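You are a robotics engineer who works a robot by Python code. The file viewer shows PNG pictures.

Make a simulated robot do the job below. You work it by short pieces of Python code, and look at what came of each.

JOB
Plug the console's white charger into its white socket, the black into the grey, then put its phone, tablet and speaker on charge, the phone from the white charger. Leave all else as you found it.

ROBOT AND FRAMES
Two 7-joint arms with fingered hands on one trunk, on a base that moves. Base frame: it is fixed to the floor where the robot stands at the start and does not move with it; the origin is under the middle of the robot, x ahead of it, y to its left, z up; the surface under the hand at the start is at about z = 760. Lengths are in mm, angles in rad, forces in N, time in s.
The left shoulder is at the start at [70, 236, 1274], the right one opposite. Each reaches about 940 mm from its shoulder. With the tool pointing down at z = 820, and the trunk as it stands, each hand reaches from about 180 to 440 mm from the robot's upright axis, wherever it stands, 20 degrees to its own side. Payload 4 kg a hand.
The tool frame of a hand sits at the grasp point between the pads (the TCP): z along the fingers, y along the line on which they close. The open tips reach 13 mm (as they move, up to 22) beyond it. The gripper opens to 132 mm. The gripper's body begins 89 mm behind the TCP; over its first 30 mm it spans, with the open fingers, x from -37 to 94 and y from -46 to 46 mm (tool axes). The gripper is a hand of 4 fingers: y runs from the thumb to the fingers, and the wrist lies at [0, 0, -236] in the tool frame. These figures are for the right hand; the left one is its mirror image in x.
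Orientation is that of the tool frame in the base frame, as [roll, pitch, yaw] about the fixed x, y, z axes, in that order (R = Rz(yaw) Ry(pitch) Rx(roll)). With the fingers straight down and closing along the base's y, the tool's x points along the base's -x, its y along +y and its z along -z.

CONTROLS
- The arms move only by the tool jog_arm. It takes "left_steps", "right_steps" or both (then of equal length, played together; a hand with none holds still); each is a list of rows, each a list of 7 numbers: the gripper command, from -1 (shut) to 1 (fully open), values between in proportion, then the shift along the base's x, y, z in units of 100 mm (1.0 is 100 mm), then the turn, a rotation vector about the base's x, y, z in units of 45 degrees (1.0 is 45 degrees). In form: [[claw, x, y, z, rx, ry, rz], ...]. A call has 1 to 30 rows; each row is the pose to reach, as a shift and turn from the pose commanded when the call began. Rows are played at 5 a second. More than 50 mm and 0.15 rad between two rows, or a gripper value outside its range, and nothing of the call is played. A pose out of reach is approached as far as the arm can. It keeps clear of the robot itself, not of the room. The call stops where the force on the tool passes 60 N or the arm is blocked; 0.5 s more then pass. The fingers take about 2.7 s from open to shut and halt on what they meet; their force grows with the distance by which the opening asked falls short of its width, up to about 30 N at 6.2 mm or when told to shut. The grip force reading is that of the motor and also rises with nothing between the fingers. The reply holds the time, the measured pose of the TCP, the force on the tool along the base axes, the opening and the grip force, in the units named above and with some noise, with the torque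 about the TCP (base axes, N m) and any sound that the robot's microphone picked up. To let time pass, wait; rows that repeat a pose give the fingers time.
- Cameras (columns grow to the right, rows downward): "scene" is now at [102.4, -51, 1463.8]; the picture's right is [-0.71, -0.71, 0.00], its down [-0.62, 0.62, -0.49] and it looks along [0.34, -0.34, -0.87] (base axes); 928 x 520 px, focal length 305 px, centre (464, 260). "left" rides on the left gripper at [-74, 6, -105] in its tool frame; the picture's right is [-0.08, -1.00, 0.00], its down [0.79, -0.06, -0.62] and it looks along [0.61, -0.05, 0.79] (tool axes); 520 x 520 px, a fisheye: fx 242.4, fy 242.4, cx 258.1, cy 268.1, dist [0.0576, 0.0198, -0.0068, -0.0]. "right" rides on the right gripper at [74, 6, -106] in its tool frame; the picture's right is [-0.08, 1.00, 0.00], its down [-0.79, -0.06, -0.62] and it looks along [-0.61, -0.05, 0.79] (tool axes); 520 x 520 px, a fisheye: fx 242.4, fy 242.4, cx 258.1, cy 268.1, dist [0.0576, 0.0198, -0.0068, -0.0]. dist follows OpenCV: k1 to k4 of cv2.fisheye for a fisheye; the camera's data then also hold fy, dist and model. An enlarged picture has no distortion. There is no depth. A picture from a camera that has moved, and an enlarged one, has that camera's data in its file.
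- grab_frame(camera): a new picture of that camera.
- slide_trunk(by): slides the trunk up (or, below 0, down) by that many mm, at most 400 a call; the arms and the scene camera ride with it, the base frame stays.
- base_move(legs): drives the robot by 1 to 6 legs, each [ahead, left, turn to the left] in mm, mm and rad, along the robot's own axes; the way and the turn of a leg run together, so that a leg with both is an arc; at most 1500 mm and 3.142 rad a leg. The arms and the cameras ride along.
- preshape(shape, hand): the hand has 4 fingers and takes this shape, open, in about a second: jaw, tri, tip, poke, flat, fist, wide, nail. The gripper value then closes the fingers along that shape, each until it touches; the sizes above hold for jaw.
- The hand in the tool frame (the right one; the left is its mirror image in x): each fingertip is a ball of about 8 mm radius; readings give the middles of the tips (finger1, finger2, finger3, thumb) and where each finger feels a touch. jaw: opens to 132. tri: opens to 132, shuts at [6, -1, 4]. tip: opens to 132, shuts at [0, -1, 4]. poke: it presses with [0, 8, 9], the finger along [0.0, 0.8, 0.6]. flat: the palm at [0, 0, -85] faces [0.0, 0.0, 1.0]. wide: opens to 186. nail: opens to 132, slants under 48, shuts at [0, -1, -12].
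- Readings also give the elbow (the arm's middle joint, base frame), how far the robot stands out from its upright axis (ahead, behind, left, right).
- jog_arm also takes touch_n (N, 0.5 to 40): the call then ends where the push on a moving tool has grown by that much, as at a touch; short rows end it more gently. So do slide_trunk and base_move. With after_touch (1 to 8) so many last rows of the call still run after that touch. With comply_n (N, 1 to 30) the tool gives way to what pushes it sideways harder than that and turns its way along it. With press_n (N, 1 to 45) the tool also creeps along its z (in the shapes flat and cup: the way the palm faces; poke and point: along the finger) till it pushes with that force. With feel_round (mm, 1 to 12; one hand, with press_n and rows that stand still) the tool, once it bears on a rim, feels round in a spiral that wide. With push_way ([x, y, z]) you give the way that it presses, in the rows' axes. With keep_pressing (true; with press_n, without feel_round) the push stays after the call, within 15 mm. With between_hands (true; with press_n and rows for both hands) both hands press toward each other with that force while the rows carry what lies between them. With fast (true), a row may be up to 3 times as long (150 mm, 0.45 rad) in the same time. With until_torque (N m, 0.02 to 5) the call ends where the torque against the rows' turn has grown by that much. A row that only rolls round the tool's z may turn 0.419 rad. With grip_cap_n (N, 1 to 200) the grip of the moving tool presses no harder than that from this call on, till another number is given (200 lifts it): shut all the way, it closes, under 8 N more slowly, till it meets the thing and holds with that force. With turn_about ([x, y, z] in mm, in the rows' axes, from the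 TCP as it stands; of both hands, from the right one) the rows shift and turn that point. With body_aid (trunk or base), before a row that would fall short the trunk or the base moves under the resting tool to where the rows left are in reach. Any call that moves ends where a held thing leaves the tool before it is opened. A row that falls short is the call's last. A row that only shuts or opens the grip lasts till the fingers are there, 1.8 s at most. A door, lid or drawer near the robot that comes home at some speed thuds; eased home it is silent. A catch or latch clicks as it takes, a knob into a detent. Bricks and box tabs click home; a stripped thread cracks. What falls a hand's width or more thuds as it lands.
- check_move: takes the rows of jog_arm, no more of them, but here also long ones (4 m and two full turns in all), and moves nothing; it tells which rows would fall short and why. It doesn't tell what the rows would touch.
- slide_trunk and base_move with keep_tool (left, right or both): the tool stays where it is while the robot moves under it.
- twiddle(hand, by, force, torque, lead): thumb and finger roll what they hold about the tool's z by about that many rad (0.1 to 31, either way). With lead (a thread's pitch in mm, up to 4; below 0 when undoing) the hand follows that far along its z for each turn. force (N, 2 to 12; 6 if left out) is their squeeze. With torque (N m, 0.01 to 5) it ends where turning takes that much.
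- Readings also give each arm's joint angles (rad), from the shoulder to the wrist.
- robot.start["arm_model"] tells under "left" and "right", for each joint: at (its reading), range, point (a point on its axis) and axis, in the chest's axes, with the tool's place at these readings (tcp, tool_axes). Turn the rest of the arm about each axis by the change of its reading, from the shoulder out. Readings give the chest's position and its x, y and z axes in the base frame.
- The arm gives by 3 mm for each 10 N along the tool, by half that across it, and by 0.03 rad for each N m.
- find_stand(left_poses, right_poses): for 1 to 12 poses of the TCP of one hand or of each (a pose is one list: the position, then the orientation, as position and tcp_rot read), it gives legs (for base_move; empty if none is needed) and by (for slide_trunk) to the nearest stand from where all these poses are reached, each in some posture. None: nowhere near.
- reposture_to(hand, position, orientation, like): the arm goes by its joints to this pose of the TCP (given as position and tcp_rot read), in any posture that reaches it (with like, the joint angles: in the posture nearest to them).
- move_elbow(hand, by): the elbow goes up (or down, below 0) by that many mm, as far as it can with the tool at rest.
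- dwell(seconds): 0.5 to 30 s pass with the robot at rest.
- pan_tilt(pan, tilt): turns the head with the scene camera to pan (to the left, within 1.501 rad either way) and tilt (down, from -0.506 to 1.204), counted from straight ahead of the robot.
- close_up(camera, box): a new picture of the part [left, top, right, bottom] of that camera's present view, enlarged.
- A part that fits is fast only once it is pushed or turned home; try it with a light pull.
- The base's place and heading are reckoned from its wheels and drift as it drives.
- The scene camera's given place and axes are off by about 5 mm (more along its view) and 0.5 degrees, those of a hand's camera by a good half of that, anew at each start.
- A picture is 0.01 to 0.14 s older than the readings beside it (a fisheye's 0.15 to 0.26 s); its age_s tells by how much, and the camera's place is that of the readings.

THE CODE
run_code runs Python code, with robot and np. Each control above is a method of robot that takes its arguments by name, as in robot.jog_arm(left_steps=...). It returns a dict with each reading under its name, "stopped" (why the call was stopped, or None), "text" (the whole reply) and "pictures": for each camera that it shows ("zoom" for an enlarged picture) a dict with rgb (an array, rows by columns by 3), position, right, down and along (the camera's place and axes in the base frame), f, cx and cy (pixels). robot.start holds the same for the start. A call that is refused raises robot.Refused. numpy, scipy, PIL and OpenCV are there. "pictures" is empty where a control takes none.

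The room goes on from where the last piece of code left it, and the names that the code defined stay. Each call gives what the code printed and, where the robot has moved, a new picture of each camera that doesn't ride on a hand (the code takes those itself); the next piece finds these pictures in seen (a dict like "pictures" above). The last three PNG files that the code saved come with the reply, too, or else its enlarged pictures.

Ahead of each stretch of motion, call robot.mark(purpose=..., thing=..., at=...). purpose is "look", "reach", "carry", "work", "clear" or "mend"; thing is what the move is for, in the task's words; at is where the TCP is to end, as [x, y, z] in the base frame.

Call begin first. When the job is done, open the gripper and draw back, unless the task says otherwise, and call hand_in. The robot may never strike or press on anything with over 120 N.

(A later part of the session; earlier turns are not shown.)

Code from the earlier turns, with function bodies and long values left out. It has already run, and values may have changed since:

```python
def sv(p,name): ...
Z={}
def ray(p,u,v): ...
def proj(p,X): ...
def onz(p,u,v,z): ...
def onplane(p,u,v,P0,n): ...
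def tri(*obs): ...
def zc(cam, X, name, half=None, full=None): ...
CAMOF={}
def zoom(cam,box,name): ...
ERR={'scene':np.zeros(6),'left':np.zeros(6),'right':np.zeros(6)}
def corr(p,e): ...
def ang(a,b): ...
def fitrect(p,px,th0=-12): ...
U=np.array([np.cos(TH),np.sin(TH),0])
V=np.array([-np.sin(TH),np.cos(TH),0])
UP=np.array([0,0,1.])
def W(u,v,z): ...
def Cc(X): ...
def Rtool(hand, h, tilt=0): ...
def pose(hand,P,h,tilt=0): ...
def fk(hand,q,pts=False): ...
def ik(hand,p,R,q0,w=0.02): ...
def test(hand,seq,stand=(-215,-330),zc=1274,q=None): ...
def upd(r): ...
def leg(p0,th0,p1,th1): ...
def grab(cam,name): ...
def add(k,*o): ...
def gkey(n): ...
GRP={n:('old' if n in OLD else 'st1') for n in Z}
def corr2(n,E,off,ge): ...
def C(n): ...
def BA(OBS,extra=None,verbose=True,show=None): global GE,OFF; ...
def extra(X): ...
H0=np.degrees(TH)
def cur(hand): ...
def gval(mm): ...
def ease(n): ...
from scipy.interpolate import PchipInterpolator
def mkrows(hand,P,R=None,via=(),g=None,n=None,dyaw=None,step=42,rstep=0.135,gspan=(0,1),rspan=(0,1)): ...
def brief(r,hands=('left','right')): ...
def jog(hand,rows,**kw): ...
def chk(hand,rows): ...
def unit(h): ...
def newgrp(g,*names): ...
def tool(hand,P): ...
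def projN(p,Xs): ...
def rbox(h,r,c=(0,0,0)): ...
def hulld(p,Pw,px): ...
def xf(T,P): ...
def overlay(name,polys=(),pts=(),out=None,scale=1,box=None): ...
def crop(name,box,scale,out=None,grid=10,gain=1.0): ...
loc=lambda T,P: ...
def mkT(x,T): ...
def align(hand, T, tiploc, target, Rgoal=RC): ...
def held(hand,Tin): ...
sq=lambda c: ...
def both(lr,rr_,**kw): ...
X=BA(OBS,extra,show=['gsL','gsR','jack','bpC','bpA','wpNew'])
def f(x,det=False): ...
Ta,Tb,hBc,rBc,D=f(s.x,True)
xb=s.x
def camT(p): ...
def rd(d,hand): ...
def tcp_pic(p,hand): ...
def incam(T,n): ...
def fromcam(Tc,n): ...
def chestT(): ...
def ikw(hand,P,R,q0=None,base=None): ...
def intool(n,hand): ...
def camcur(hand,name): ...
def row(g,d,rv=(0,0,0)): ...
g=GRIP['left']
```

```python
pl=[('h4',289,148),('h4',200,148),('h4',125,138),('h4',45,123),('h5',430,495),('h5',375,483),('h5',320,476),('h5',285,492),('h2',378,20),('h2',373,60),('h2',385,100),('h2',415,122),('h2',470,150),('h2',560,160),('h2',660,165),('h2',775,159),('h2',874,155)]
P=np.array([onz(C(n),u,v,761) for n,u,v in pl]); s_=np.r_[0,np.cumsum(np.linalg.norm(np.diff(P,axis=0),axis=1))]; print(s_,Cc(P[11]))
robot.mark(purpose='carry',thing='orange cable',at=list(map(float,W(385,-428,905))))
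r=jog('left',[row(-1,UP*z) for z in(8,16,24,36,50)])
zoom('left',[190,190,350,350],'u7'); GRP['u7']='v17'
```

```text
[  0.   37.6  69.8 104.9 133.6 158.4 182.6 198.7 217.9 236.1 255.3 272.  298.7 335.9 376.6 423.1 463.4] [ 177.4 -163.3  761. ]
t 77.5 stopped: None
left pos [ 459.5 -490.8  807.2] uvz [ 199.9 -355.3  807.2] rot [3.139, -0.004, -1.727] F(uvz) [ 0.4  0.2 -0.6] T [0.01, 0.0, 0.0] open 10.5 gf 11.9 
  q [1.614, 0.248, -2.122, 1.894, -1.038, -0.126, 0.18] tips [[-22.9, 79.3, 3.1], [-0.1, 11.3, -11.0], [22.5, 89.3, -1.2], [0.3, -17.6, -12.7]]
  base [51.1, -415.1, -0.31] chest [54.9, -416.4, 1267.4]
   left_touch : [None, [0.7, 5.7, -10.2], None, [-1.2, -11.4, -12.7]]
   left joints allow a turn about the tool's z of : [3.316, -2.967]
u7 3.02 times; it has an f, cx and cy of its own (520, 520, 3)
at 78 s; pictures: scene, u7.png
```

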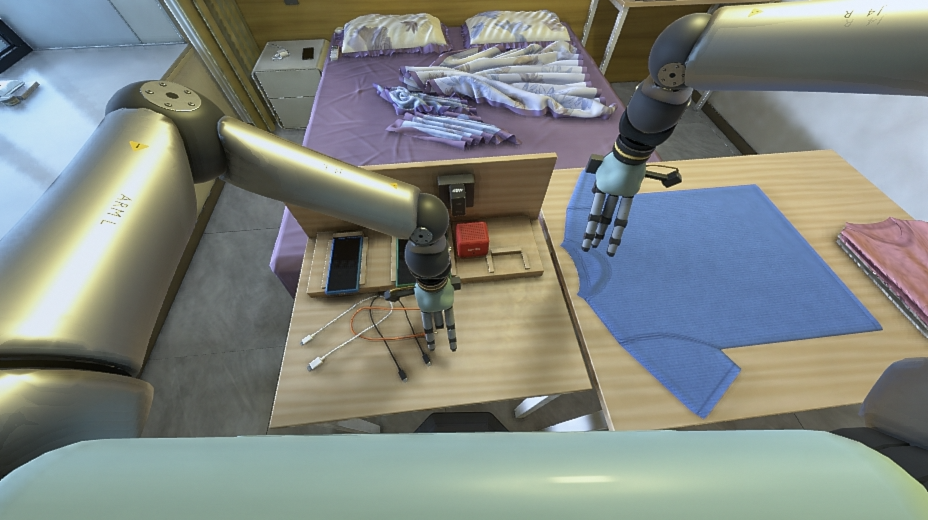

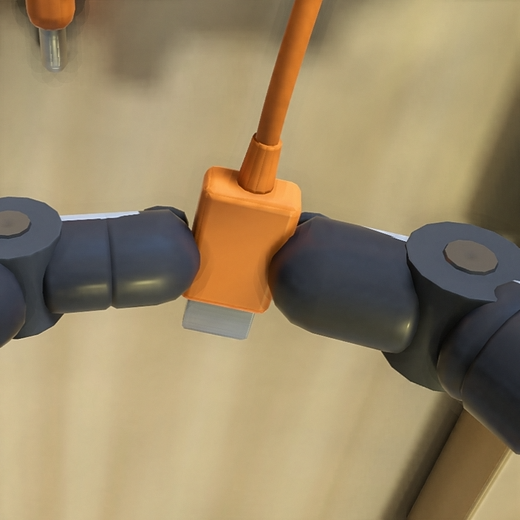

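```python
rows=mkrows('left',W(195,-280,1110),Rtool('left',H0-55,28),via=[W(198,-320,900)],step=32)
chk('left',mkrows('left',W(195,-290,1230),Rtool('left',H0-40,40)))
r=jog('left',rows)
zoom('scene',[285,250,480,400],'v1'); GRP['v1']='v18'
```

```text
left hand would fall short: row 9, 10, 11, 12, 13, 14 (row 9: joint 4, 5 at its end (1 is at the shoulder); short by 30.0 mm and 0.07 rad; the last pose is in reach with the trunk moved by -50.0 mm; with body_aid the robot looks for a place from which the rows are in reach)
left fingertips at the last pose, as now bent (base frame): [[397.0, -462.0, 1211.0], [455.0, -426.0, 1237.0], [409.0, -494.0, 1244.0], [476.0, -408.0, 1238.0]]
t 81.2 stopped: None
left pos [ 470.9 -419.5 1071.1] uvz [ 196.3 -283.2 1071.1] rot [-3.13, -0.424, -1.242] F(uvz) [-0.5 -0.1  0.6] T [-0.04, 0.02, 0.03] open 10.2 gf 11.8 
  q [1.587, 0.937, -1.196, 2.52, -1.459, 0.049, 0.677] tips [[-22.9, 79.3, 3.1], [-0.1, 11.3, -11.0], [22.5, 89.3, -1.2], [0.3, -17.6, -12.7]]
  base [51.1, -415.1, -0.31] chest [53.8, -416.8, 1273.1]
   left_touch : [None, [1.8, 6.7, -9.6], None, [-1.1, -11.3, -11.8]]
   left hand out of reach, approached as far as the arm can : row 12 (row 12: joint 4, 5 at its end (1 is at the shoulder); short by 22.0 mm and 0.052 rad)
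   left joints allow a turn about the tool's z of : [3.665, -2.269]
v1 3.47 times; it has an f, cx and cy of its own (520, 928, 3)
at 81 s; pictures: scene, v1.png
```

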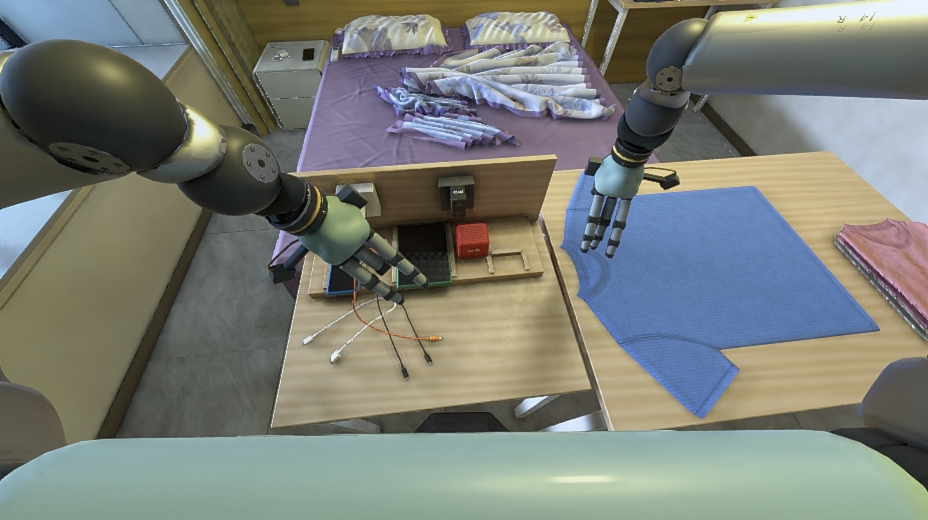

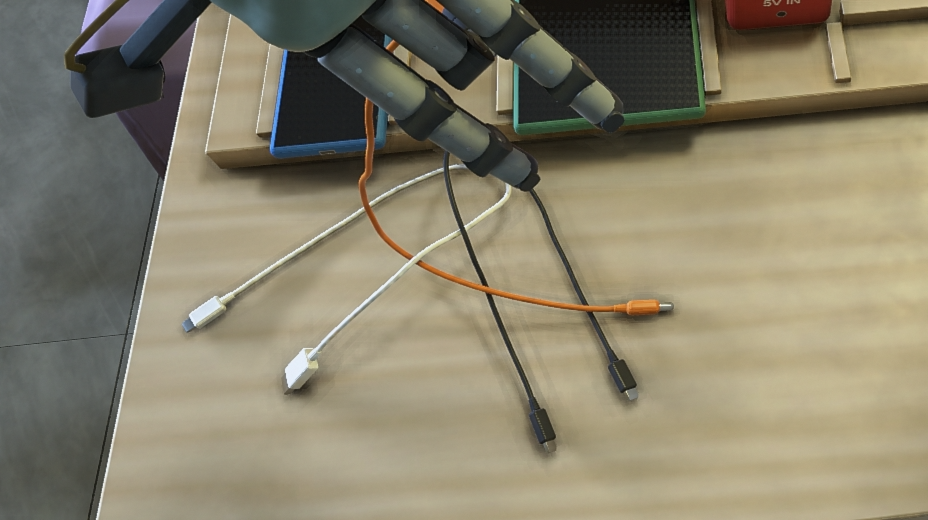

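```python
for (u,v,z,h,t) in [(230,-330,1240,-30,10),(230,-330,1240,-20,0),(240,-380,1240,-30,20),(230,-380,1230,-10,10),(250,-300,1240,0,10),(220,-420,1220,-30,20)]:
    q,e=ikw('left',W(u,v,z),Rtool('left',H0+h,t)); print((u,v,z,h,t),q.round(2).tolist(),round(e,2))
    print('   ',robot.check_move(left_steps=mkrows('left',W(u,v,z),Rtool('left',H0+h,t)))['text'].split('\n')[0])
```

```text
(230, -330, 1240, -30, 10) [2.29, -0.19, -1.52, 1.37, -1.45, 0.62, 0.63] 0.0
    every row is in reach
(230, -330, 1240, -20, 0) [2.48, -0.38, -1.81, 1.14, -1.41, 1.01, 0.63] 0.0
    every row is in reach
(240, -380, 1240, -30, 20) [2.21, -0.2, -1.39, 1.47, -1.38, 0.39, 0.79] 0.0
    every row is in reach
(230, -380, 1230, -10, 10) [2.33, -0.35, -1.51, 1.26, -1.46, 0.61, 1.02] 0.0
    every row is in reach
(250, -300, 1240, 0, 10) [2.33, -0.22, -1.61, 1.31, -1.47, 0.63, 1.07] 0.0
    every row is in reach
(220, -420, 1220, -30, 20) [2.2, -0.27, -1.37, 1.5, -1.37, 0.35, 0.9] 0.0
    every row is in reach
at 81 s; pictures: scene
```

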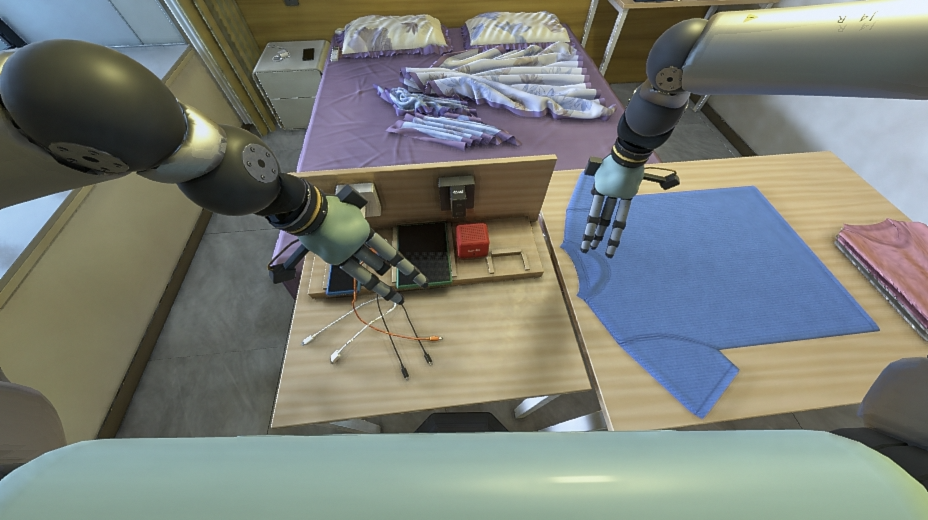

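```python
rows=mkrows('left',W(235,-320,1235),Rtool('left',H0-30,15),step=20)
r=jog('left',rows)
zoom('scene',[285,250,480,400],'v2'); GRP['v2']='v19'; grab('right','r9'); grab('left','l9')
```

```text
t 84.0 stopped: None
left pos [ 502.8 -463.9 1230.9] uvz [ 236.7 -320.1 1230.9] rot [-3.137, -0.268, -0.732] F(uvz) [ 0.8 -1.  -0.5] T [-0.05, -0.01, -0.02] open 10.0 gf 11.5 
  q [2.491, 0.571, -1.768, 2.101, -1.307, 0.572, 1.171] tips [[-23.2, 77.9, 3.7], [-0.1, 11.3, -11.0], [22.5, 89.3, -1.2], [0.3, -17.6, -12.7]]
  base [51.1, -415.1, -0.31] chest [53.6, -416.2, 1270.0]
   left_touch : [None, [1.0, 5.4, -9.8], None, [-1.4, -10.5, -12.1]]
   left joints allow a turn about the tool's z of : [4.189, -1.745]
v2 3.47 times; it has an f, cx and cy of its own (520, 928, 3)
at 84 s; pictures: scene, v2.png, r9.png, l9.png
```

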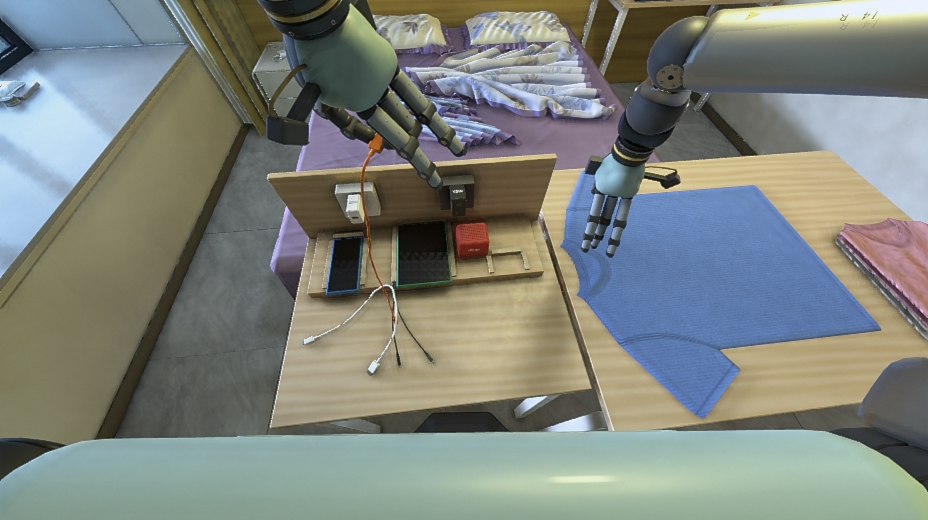

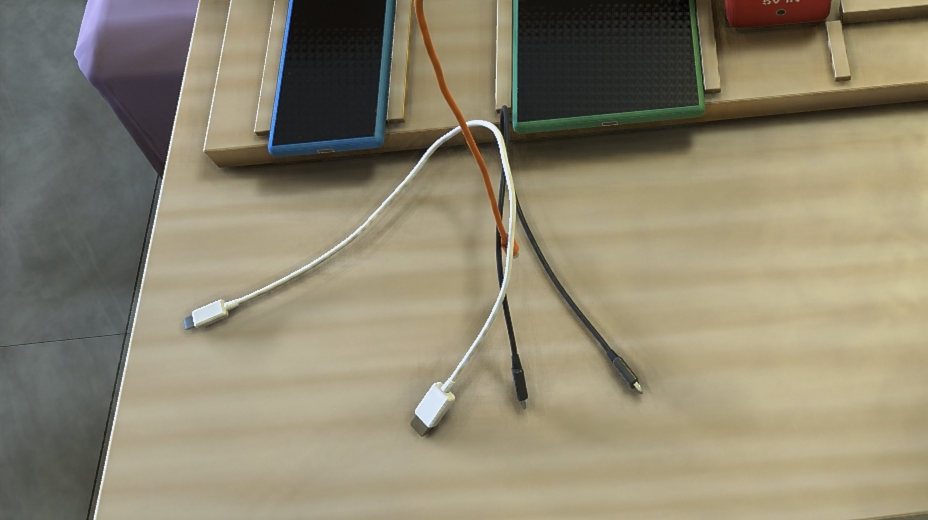

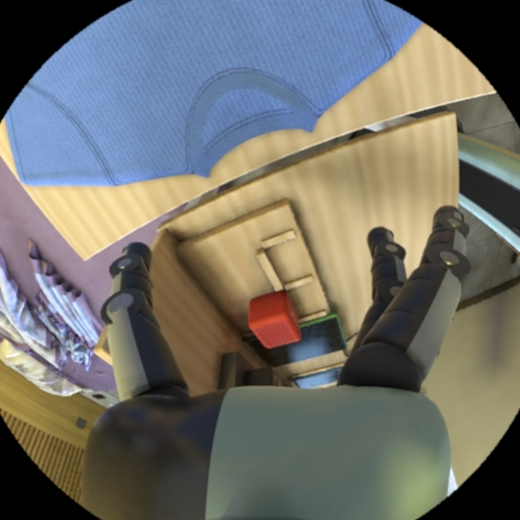

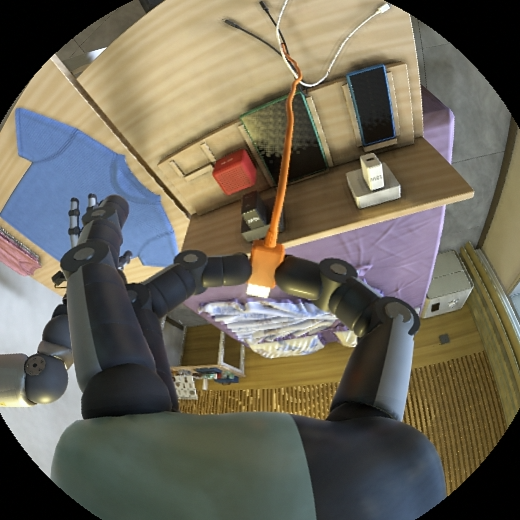

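```python
zoom('scene',[355,270,435,380],'v3'); zoom('left',[245,15,345,115],'v4'); newgrp('v19','v3','v4'); crop('v3',(330,0,600,400),3)
```

```text
v3 4.73 times; it has an f, cx and cy of its own (520, 928, 3)
v4 2.51 times; it has an f, cx and cy of its own (520, 520, 3)
at 84 s; pictures: v3.png, v4.png, v3_c.png
```

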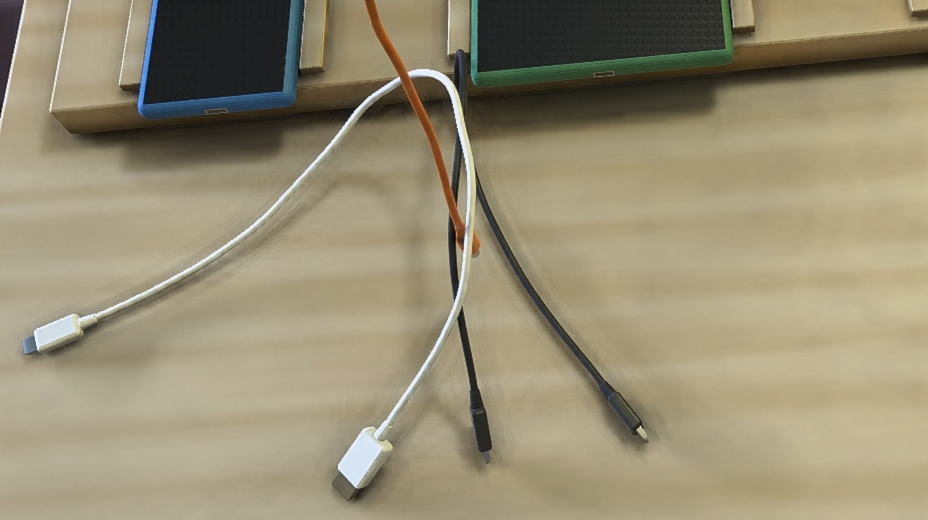

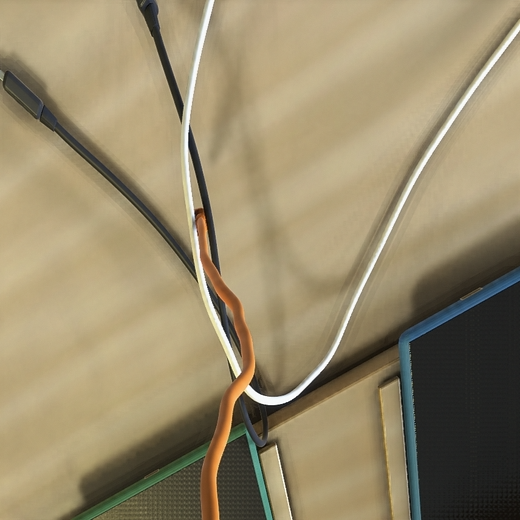

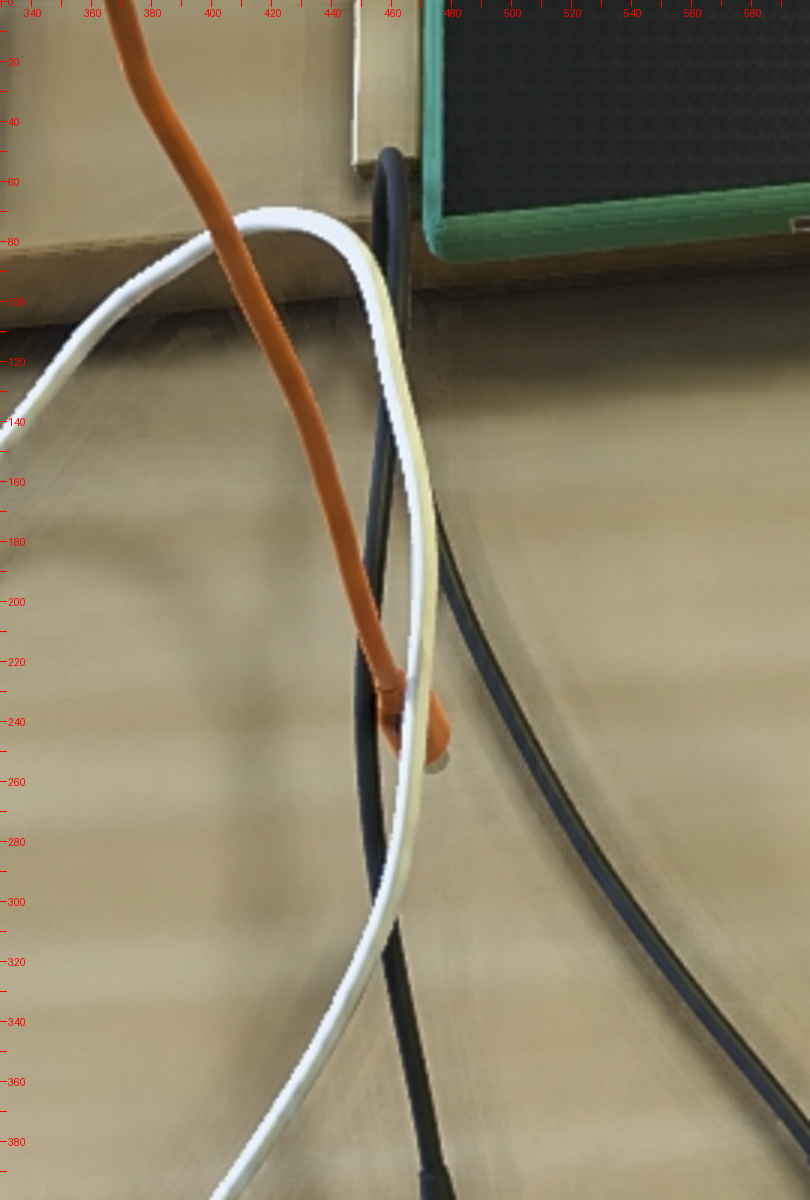

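```python
v3=C('v3'); v4=C('v4')
for n,a,b in [('barrel',(474,250),(200,212)),('wapex',(425,73),(270,402)),('bapex',(459,52),(260,443)),('b2',(622,412),(25,95)),('b1 relief',(474,395),(153,25))]:
    P,e=tri((v3,*a),(v4,*b)); print(n,Cc(P),e)
def curve3d(pa,pts_a,pb,pts_b):
    pb_=np.array(pts_b,float); s=np.r_[0,np.cumsum(np.linalg.norm(np.diff(pb_,axis=0),axis=1))]; f=PchipInterpolator(s,pb_); q=f(np.linspace(0,s[-1],300)); out=[]
    for a in pts_a:
        best=min((tri((pa,*a),(pb,*b)) for b in q),key=lambda t:t[1].sum()+(1e3 if not 750<t[0][2]<1300 else 0)); out.append(Cc(best[0]))
    return np.array(out)
print(curve3d(v3,[(385,425),(430,360),(462,295),(470,230),(468,160),(455,95),(420,73),(370,100),(310,170),(240,238)],v4,[(212,0),(195,75),(186,150),(193,240),(210,310),(240,380),(275,402),(320,372),(350,310),(400,200),(460,100),(518,22)]))
```

```text
barrel [ 179.2 -259.8  804.8] [1.4 1.4]
wapex [ 259.3 -244.9  842.2] [1.7 1.7]
bapex [ 282.7 -255.2  817.7] [0.3 0.3]
b2 [ 105.6 -325.8  767.8] [0.6 0.6]
b1 relief [ 116.5 -258.5  784.1] [0.7 0.7]
[[ 117.3 -220.7  761.4]
 [ 130.4 -240.   798.6]
 [ 154.  -257.5  815. ]
 [ 177.4 -264.7  835.2]
 [ 205.6 -266.4  850.6]
 [ 232.2 -262.9  865.7]
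 [ 188.8 -269.3  967.2]
 [ 149.2 -265.  1022.3]
 [ 236.8 -176.1  792.3]
 [ 209.9 -139.2  777.9]]
at 84 s; pictures: none, as the robot has not moved
```

```python
rows=mkrows('left',W(245,-292,1295),Rtool('left',H0-18,15),step=14)
t=robot.check_move(left_steps=rows)['text']; print(t)
if t.startswith('every'):
    r=jog('left',rows)
    zoom('scene',[285,250,480,400],'v5'); zoom('left',[215,5,345,135],'v6'); newgrp('v20','v5','v6')
```

```text
every row is in reach
left fingertips at the last pose, as now bent (base frame): [[459.0, -495.0, 1288.0], [508.0, -446.0, 1308.0], [491.0, -526.0, 1305.0], [522.0, -422.0, 1310.0]]
t 86.3 stopped: None
left pos [ 515.6 -437.7 1295.8] uvz [ 243.8 -291.8 1295.8] rot [3.138, -0.26, -0.516] F(uvz) [ 0.6 -0.3  0.4] T [-0.02, -0.01, -0.01] open 10.0 gf 11.7 
  q [2.751, 0.52, -1.976, 1.969, -1.285, 0.768, 1.213] tips [[-23.2, 77.9, 3.7], [-0.1, 11.3, -11.0], [22.5, 89.3, -1.2], [0.3, -17.6, -12.7]]
  base [51.0, -415.1, -0.31] chest [53.6, -416.3, 1270.2]
   left_touch : [None, [0.9, 5.7, -9.2], None, [-1.3, -11.1, -11.9]]
   left joints allow a turn about the tool's z of : [4.189, -1.745]
v5 3.47 times; it has an f, cx and cy of its own (520, 928, 3)
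v6 1.97 times; it has an f, cx and cy of its own (520, 520, 3)
at 88 s; pictures: scene, v5.png, v6.png
```

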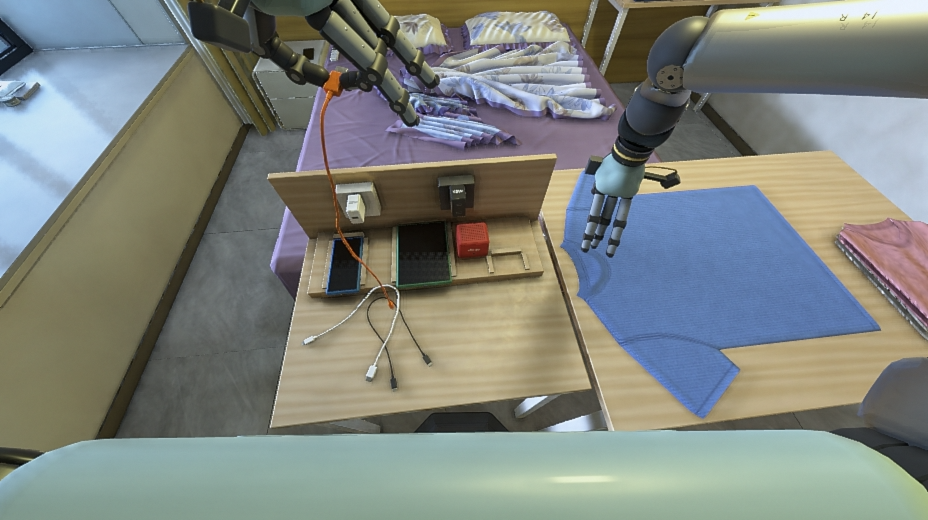

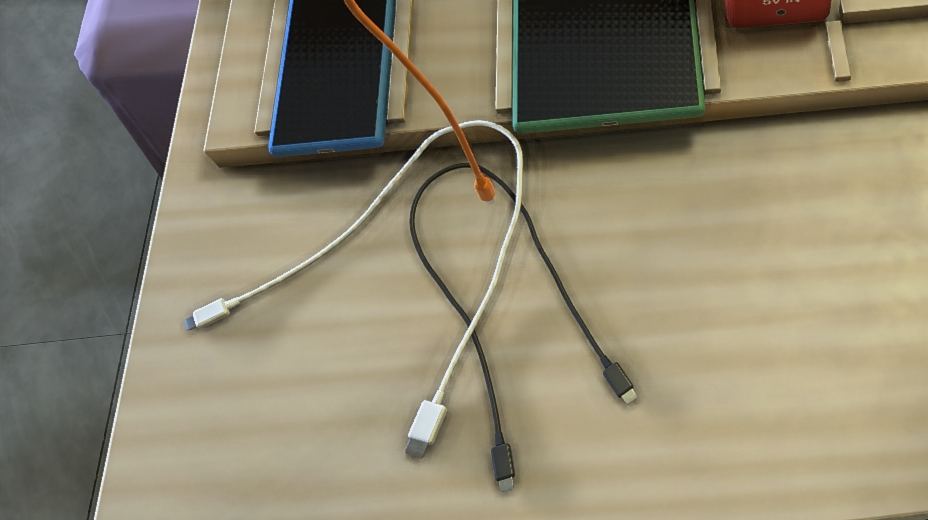

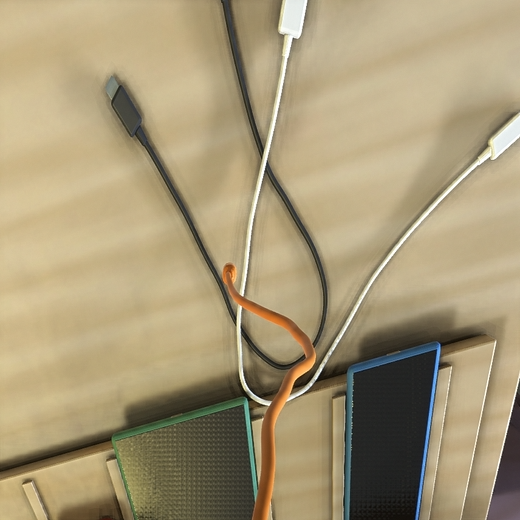

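```python
P,e=tri((C('v5'),486,195),(C('v6'),229,270)); print('barrel',Cc(P),e)
rows=mkrows('left',W(215,-440,1120),Rtool('left',H0+6,5),via=[W(215,-380,1275),W(198,-432,1205)],step=22)
t=robot.check_move(left_steps=rows)['text']; print(len(rows),t)
if t.startswith('every'):
    r=jog('left',rows)
    zoom('scene',[360,230,600,400],'v7'); grab('right','r10'); newgrp('v21','v7','r10')
```

```text
barrel [ 186.3 -259.7  884.2] [1.6 1.6]
17 every row is in reach
left fingertips at the last pose, as now bent (base frame): [[427.0, -652.0, 1116.0], [455.0, -588.0, 1133.0], [471.0, -668.0, 1125.0], [458.0, -560.0, 1135.0]]
t 91.7 stopped: None
left pos [ 456.3 -578.3 1122.9] uvz [ 214.8 -441.6 1122.9] rot [3.141, -0.09, -0.108] F(uvz) [ 0.2  0.  -0.5] T [-0.03, -0.05, -0.01] open 10.0 gf 11.7 
  q [2.334, 0.101, -1.878, 1.887, -1.148, 0.564, 1.997] tips [[-23.2, 77.9, 3.7], [-0.1, 11.3, -11.0], [22.5, 89.3, -1.2], [0.3, -17.6, -12.7]]
  base [51.1, -415.1, -0.31] chest [52.7, -417.1, 1269.5]
   left_touch : [None, [0.2, 5.3, -10.5], None, [-0.7, -11.3, -12.5]]
   left joints allow a turn about the tool's z of : [5.411, -1.047]
v7 3.06 times; it has an f, cx and cy of its own (520, 928, 3)
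at 92 s; pictures: scene, v7.png, r10.png
```

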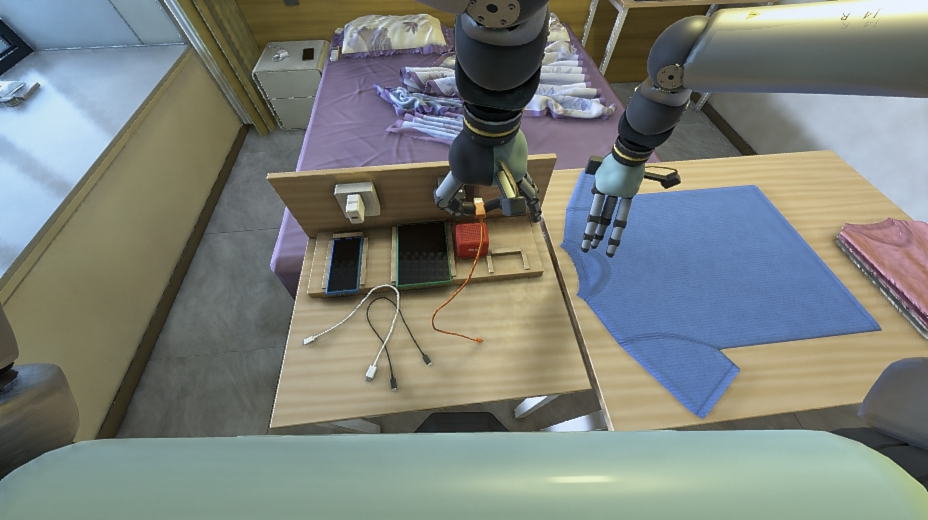

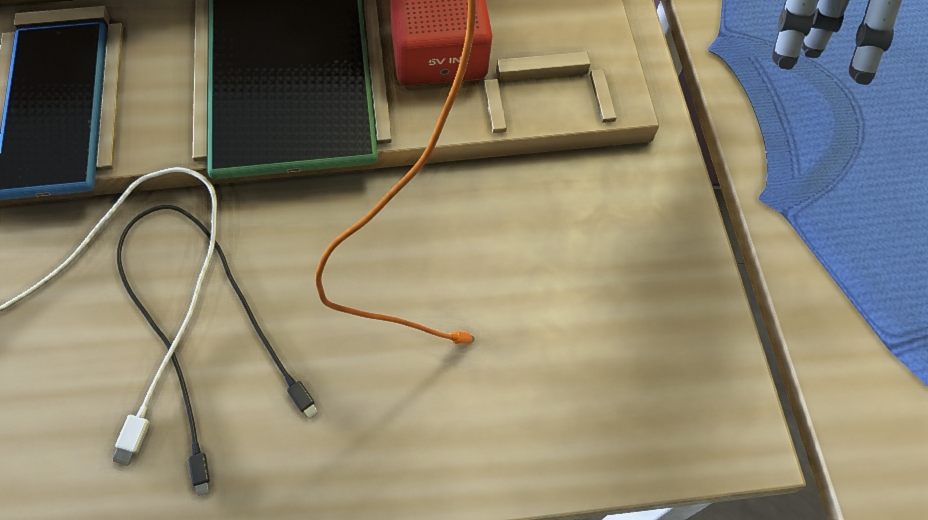

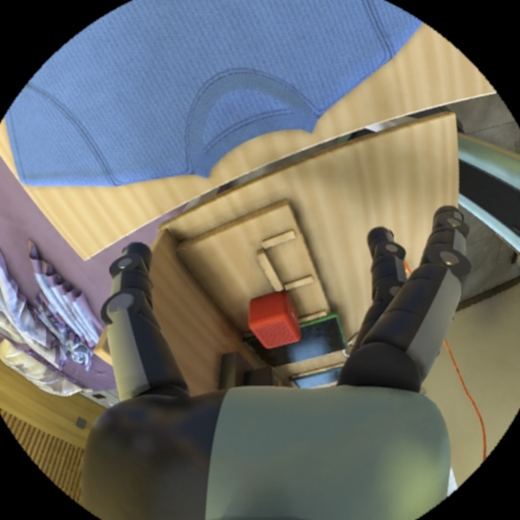

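```python
rows=mkrows('left',W(270,-500,1010),Rtool('left',H0+6,3),via=[W(205,-490,1190),W(195,-560,1185),W(210,-560,1110)],step=24)
t=robot.check_move(left_steps=rows)['text']; print(len(rows),t)
if t.startswith('every'):
    r=jog('left',rows)
    zoom('scene',[360,230,600,400],'v8'); newgrp('v22','v8')
```

```text
21 every row is in reach
left fingertips at the last pose, as now bent (base frame): [[469.0, -721.0, 1004.0], [498.0, -657.0, 1020.0], [513.0, -737.0, 1011.0], [501.0, -629.0, 1022.0]]
t 96.3 stopped: None
left pos [ 500.1 -645.5 1008.7] uvz [ 271.5 -498.3 1008.7] rot [-3.138, -0.054, -0.102] F(uvz) [-0.2  0.8  0. ] T [-0.02, 0.0, -0.01] open 10.2 gf 12.3 
  q [2.108, -0.126, -2.077, 1.567, -1.016, 0.48, 1.906] tips [[-22.8, 76.5, 3.9], [0.7, 10.2, -11.4], [22.5, 89.3, -1.2], [0.6, -18.0, -12.5]]
  base [51.1, -415.1, -0.31] chest [53.4, -417.9, 1268.8]
   left_touch : [None, [0.6, 4.5, -9.7], None, [-0.1, -10.5, -11.8]]
   left joints allow a turn about the tool's z of : [2.094, -1.222]
v8 3.06 times; it has an f, cx and cy of its own (520, 928, 3)
at 97 s; pictures: scene, v8.png
```

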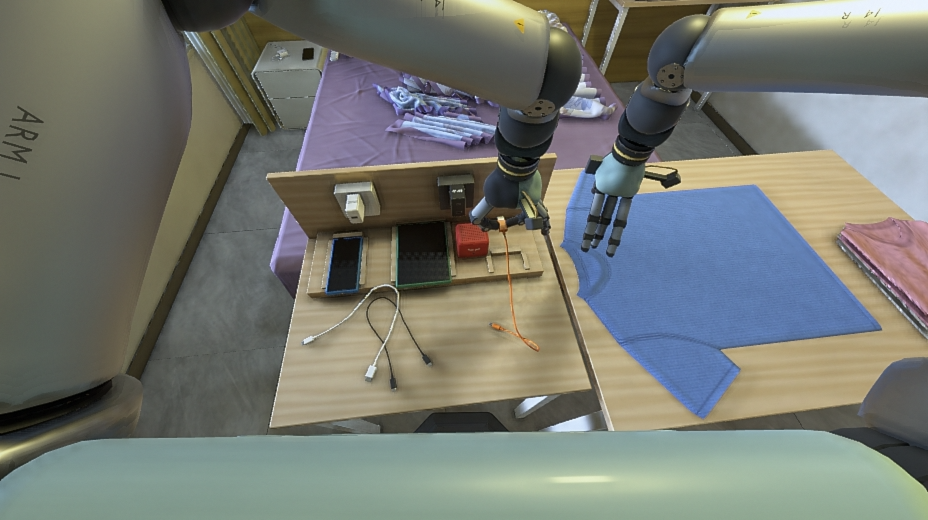

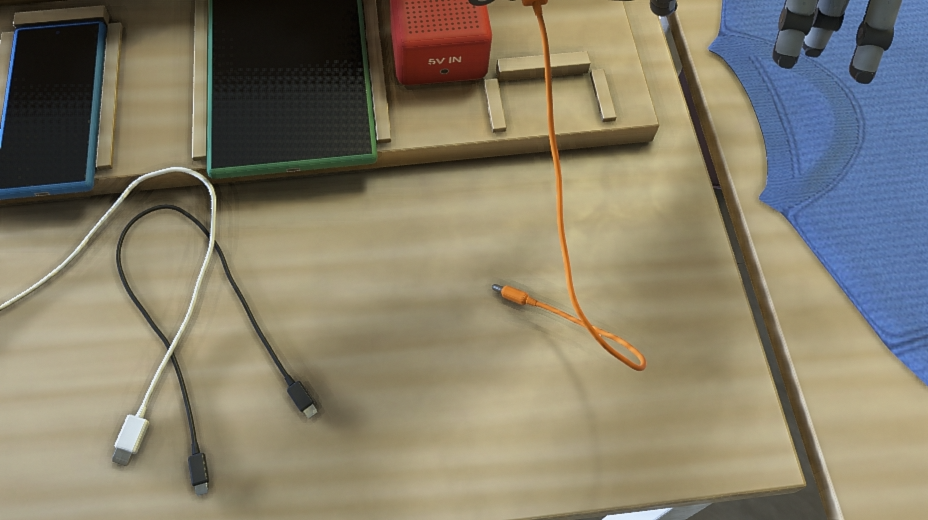

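```python
GS=(X['gsL']+X['gsR'])/2
PA=GS-U*2*hBc[0]+UP*xb[19]; PCp=GS-U*2*hBc[0]+UP*xb[16]; print(Cc(PA),Cc(PCp))
rows=mkrows('left',PA-U*42-V*1-UP*4,Rtool('left',H0+7,0),via=[W(310,-455,940)],step=26)
t=robot.check_move(left_steps=rows)['text']; print(len(rows),t)
def views(tag,P,lh=45,rh=25,sh=43.3,hand='left'):
    g='g'+tag; out=[]
    for cam,hf in(('left',lh),('right',rh),('scene',sh)):
        if not hf: continue
        n=tag+cam[0].upper(); full=robot.grab_frame(camera=cam)['pictures'][cam]; Z[n+'f']=full; CAMOF[n+'f']=cam; GRP[n+'f']=g
        zc(cam,P,n,half=hf,full=corr(full,ERR[cam])); GRP[n]=g
if t.startswith('every'):
    r=jog('left',rows)
    views('w1',PA-U*25,lh=60,rh=35)
```

```text
[ 399.4 -427.8  913.1] [ 399.4 -427.8  941.1]
8 every row is in reach
left fingertips at the last pose, as now bent (base frame): [[568.0, -670.0, 906.0], [597.0, -606.0, 922.0], [613.0, -686.0, 911.0], [599.0, -578.0, 921.0]]
t 99.1 stopped: None
left pos [ 597.7 -596.8  909.3] uvz [ 357.  -430.5  909.3] rot [3.137, 0.003, -0.084] F(uvz) [1.  0.7 0.1] T [-0.02, 0.0, 0.03] open 10.2 gf 11.6 
  q [1.864, -0.026, -2.234, 1.337, -0.965, 0.431, 1.625] tips [[-22.8, 76.5, 3.9], [0.3, 11.4, -12.1], [22.5, 89.3, -1.2], [0.6, -18.0, -12.5]]
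  base [51.1, -415.1, -0.31] chest [55.0, -418.5, 1268.5]
   left_touch : [None, [0.9, 5.0, -11.1], None, [-0.8, -10.2, -12.5]]
   left joints allow a turn about the tool's z of : [4.887, -1.571]
w1L 4.12 times; it has an f, cx and cy of its own (520, 520, 3)
w1R 6.00 times; it has an f, cx and cy of its own (520, 520, 3)
w1S 5.99 times; it has an f, cx and cy of its own (520, 928, 3)
at 99 s; pictures: scene, w1L.png, w1R.png, w1S.png
```

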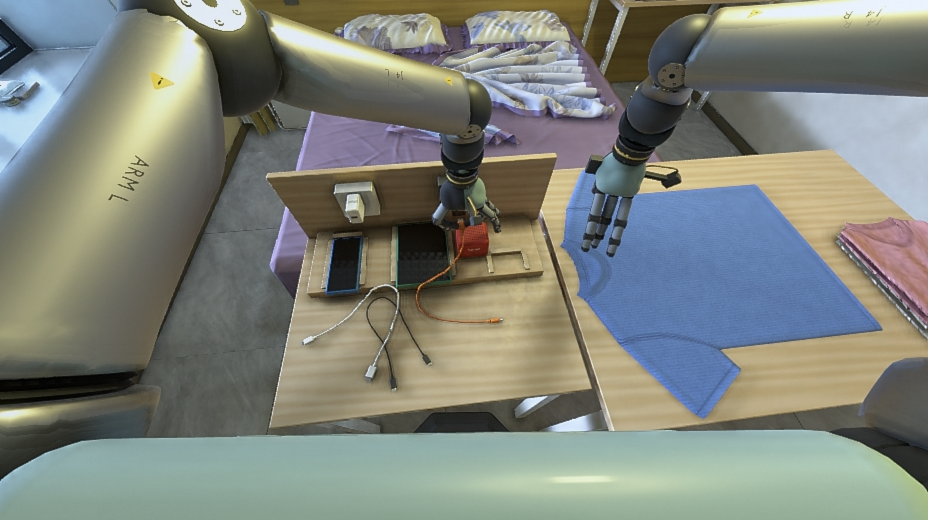

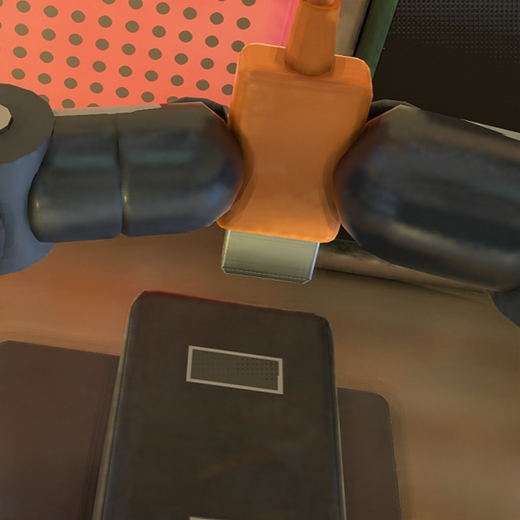

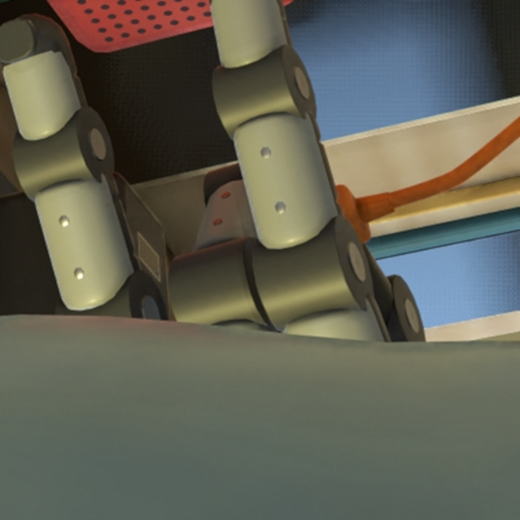

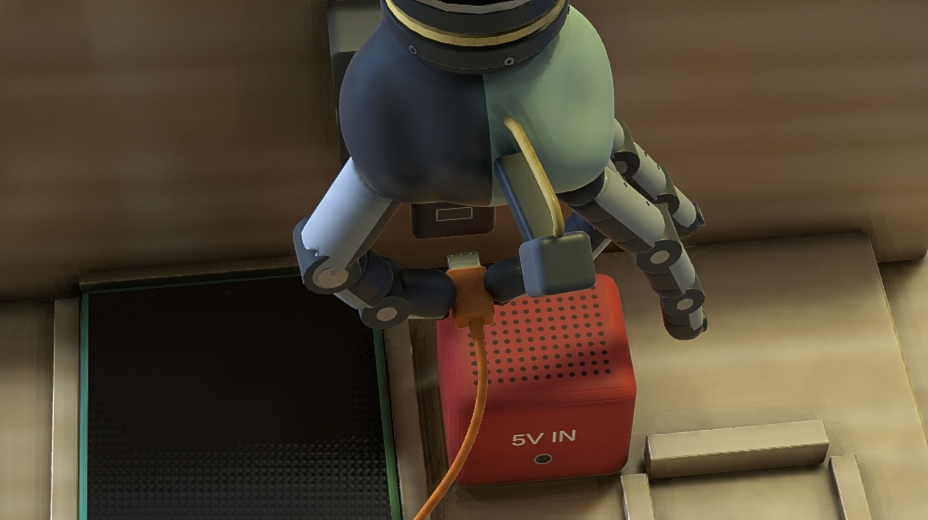

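```python
zoom('left',[215,205,305,295],'w1b'); GRP['w1b']='gw1'
crop('w1b',(130,0,420,460),2,gain=1.2); crop('t2',(180,160,300,370),4); crop('w1R',(120,130,460,310),3,gain=1.3)
```

```text
w1b 5.61 times; it has an f, cx and cy of its own (520, 520, 3)
at 99 s; pictures: w1b_c.png, t2_c.png, w1R_c.png
```

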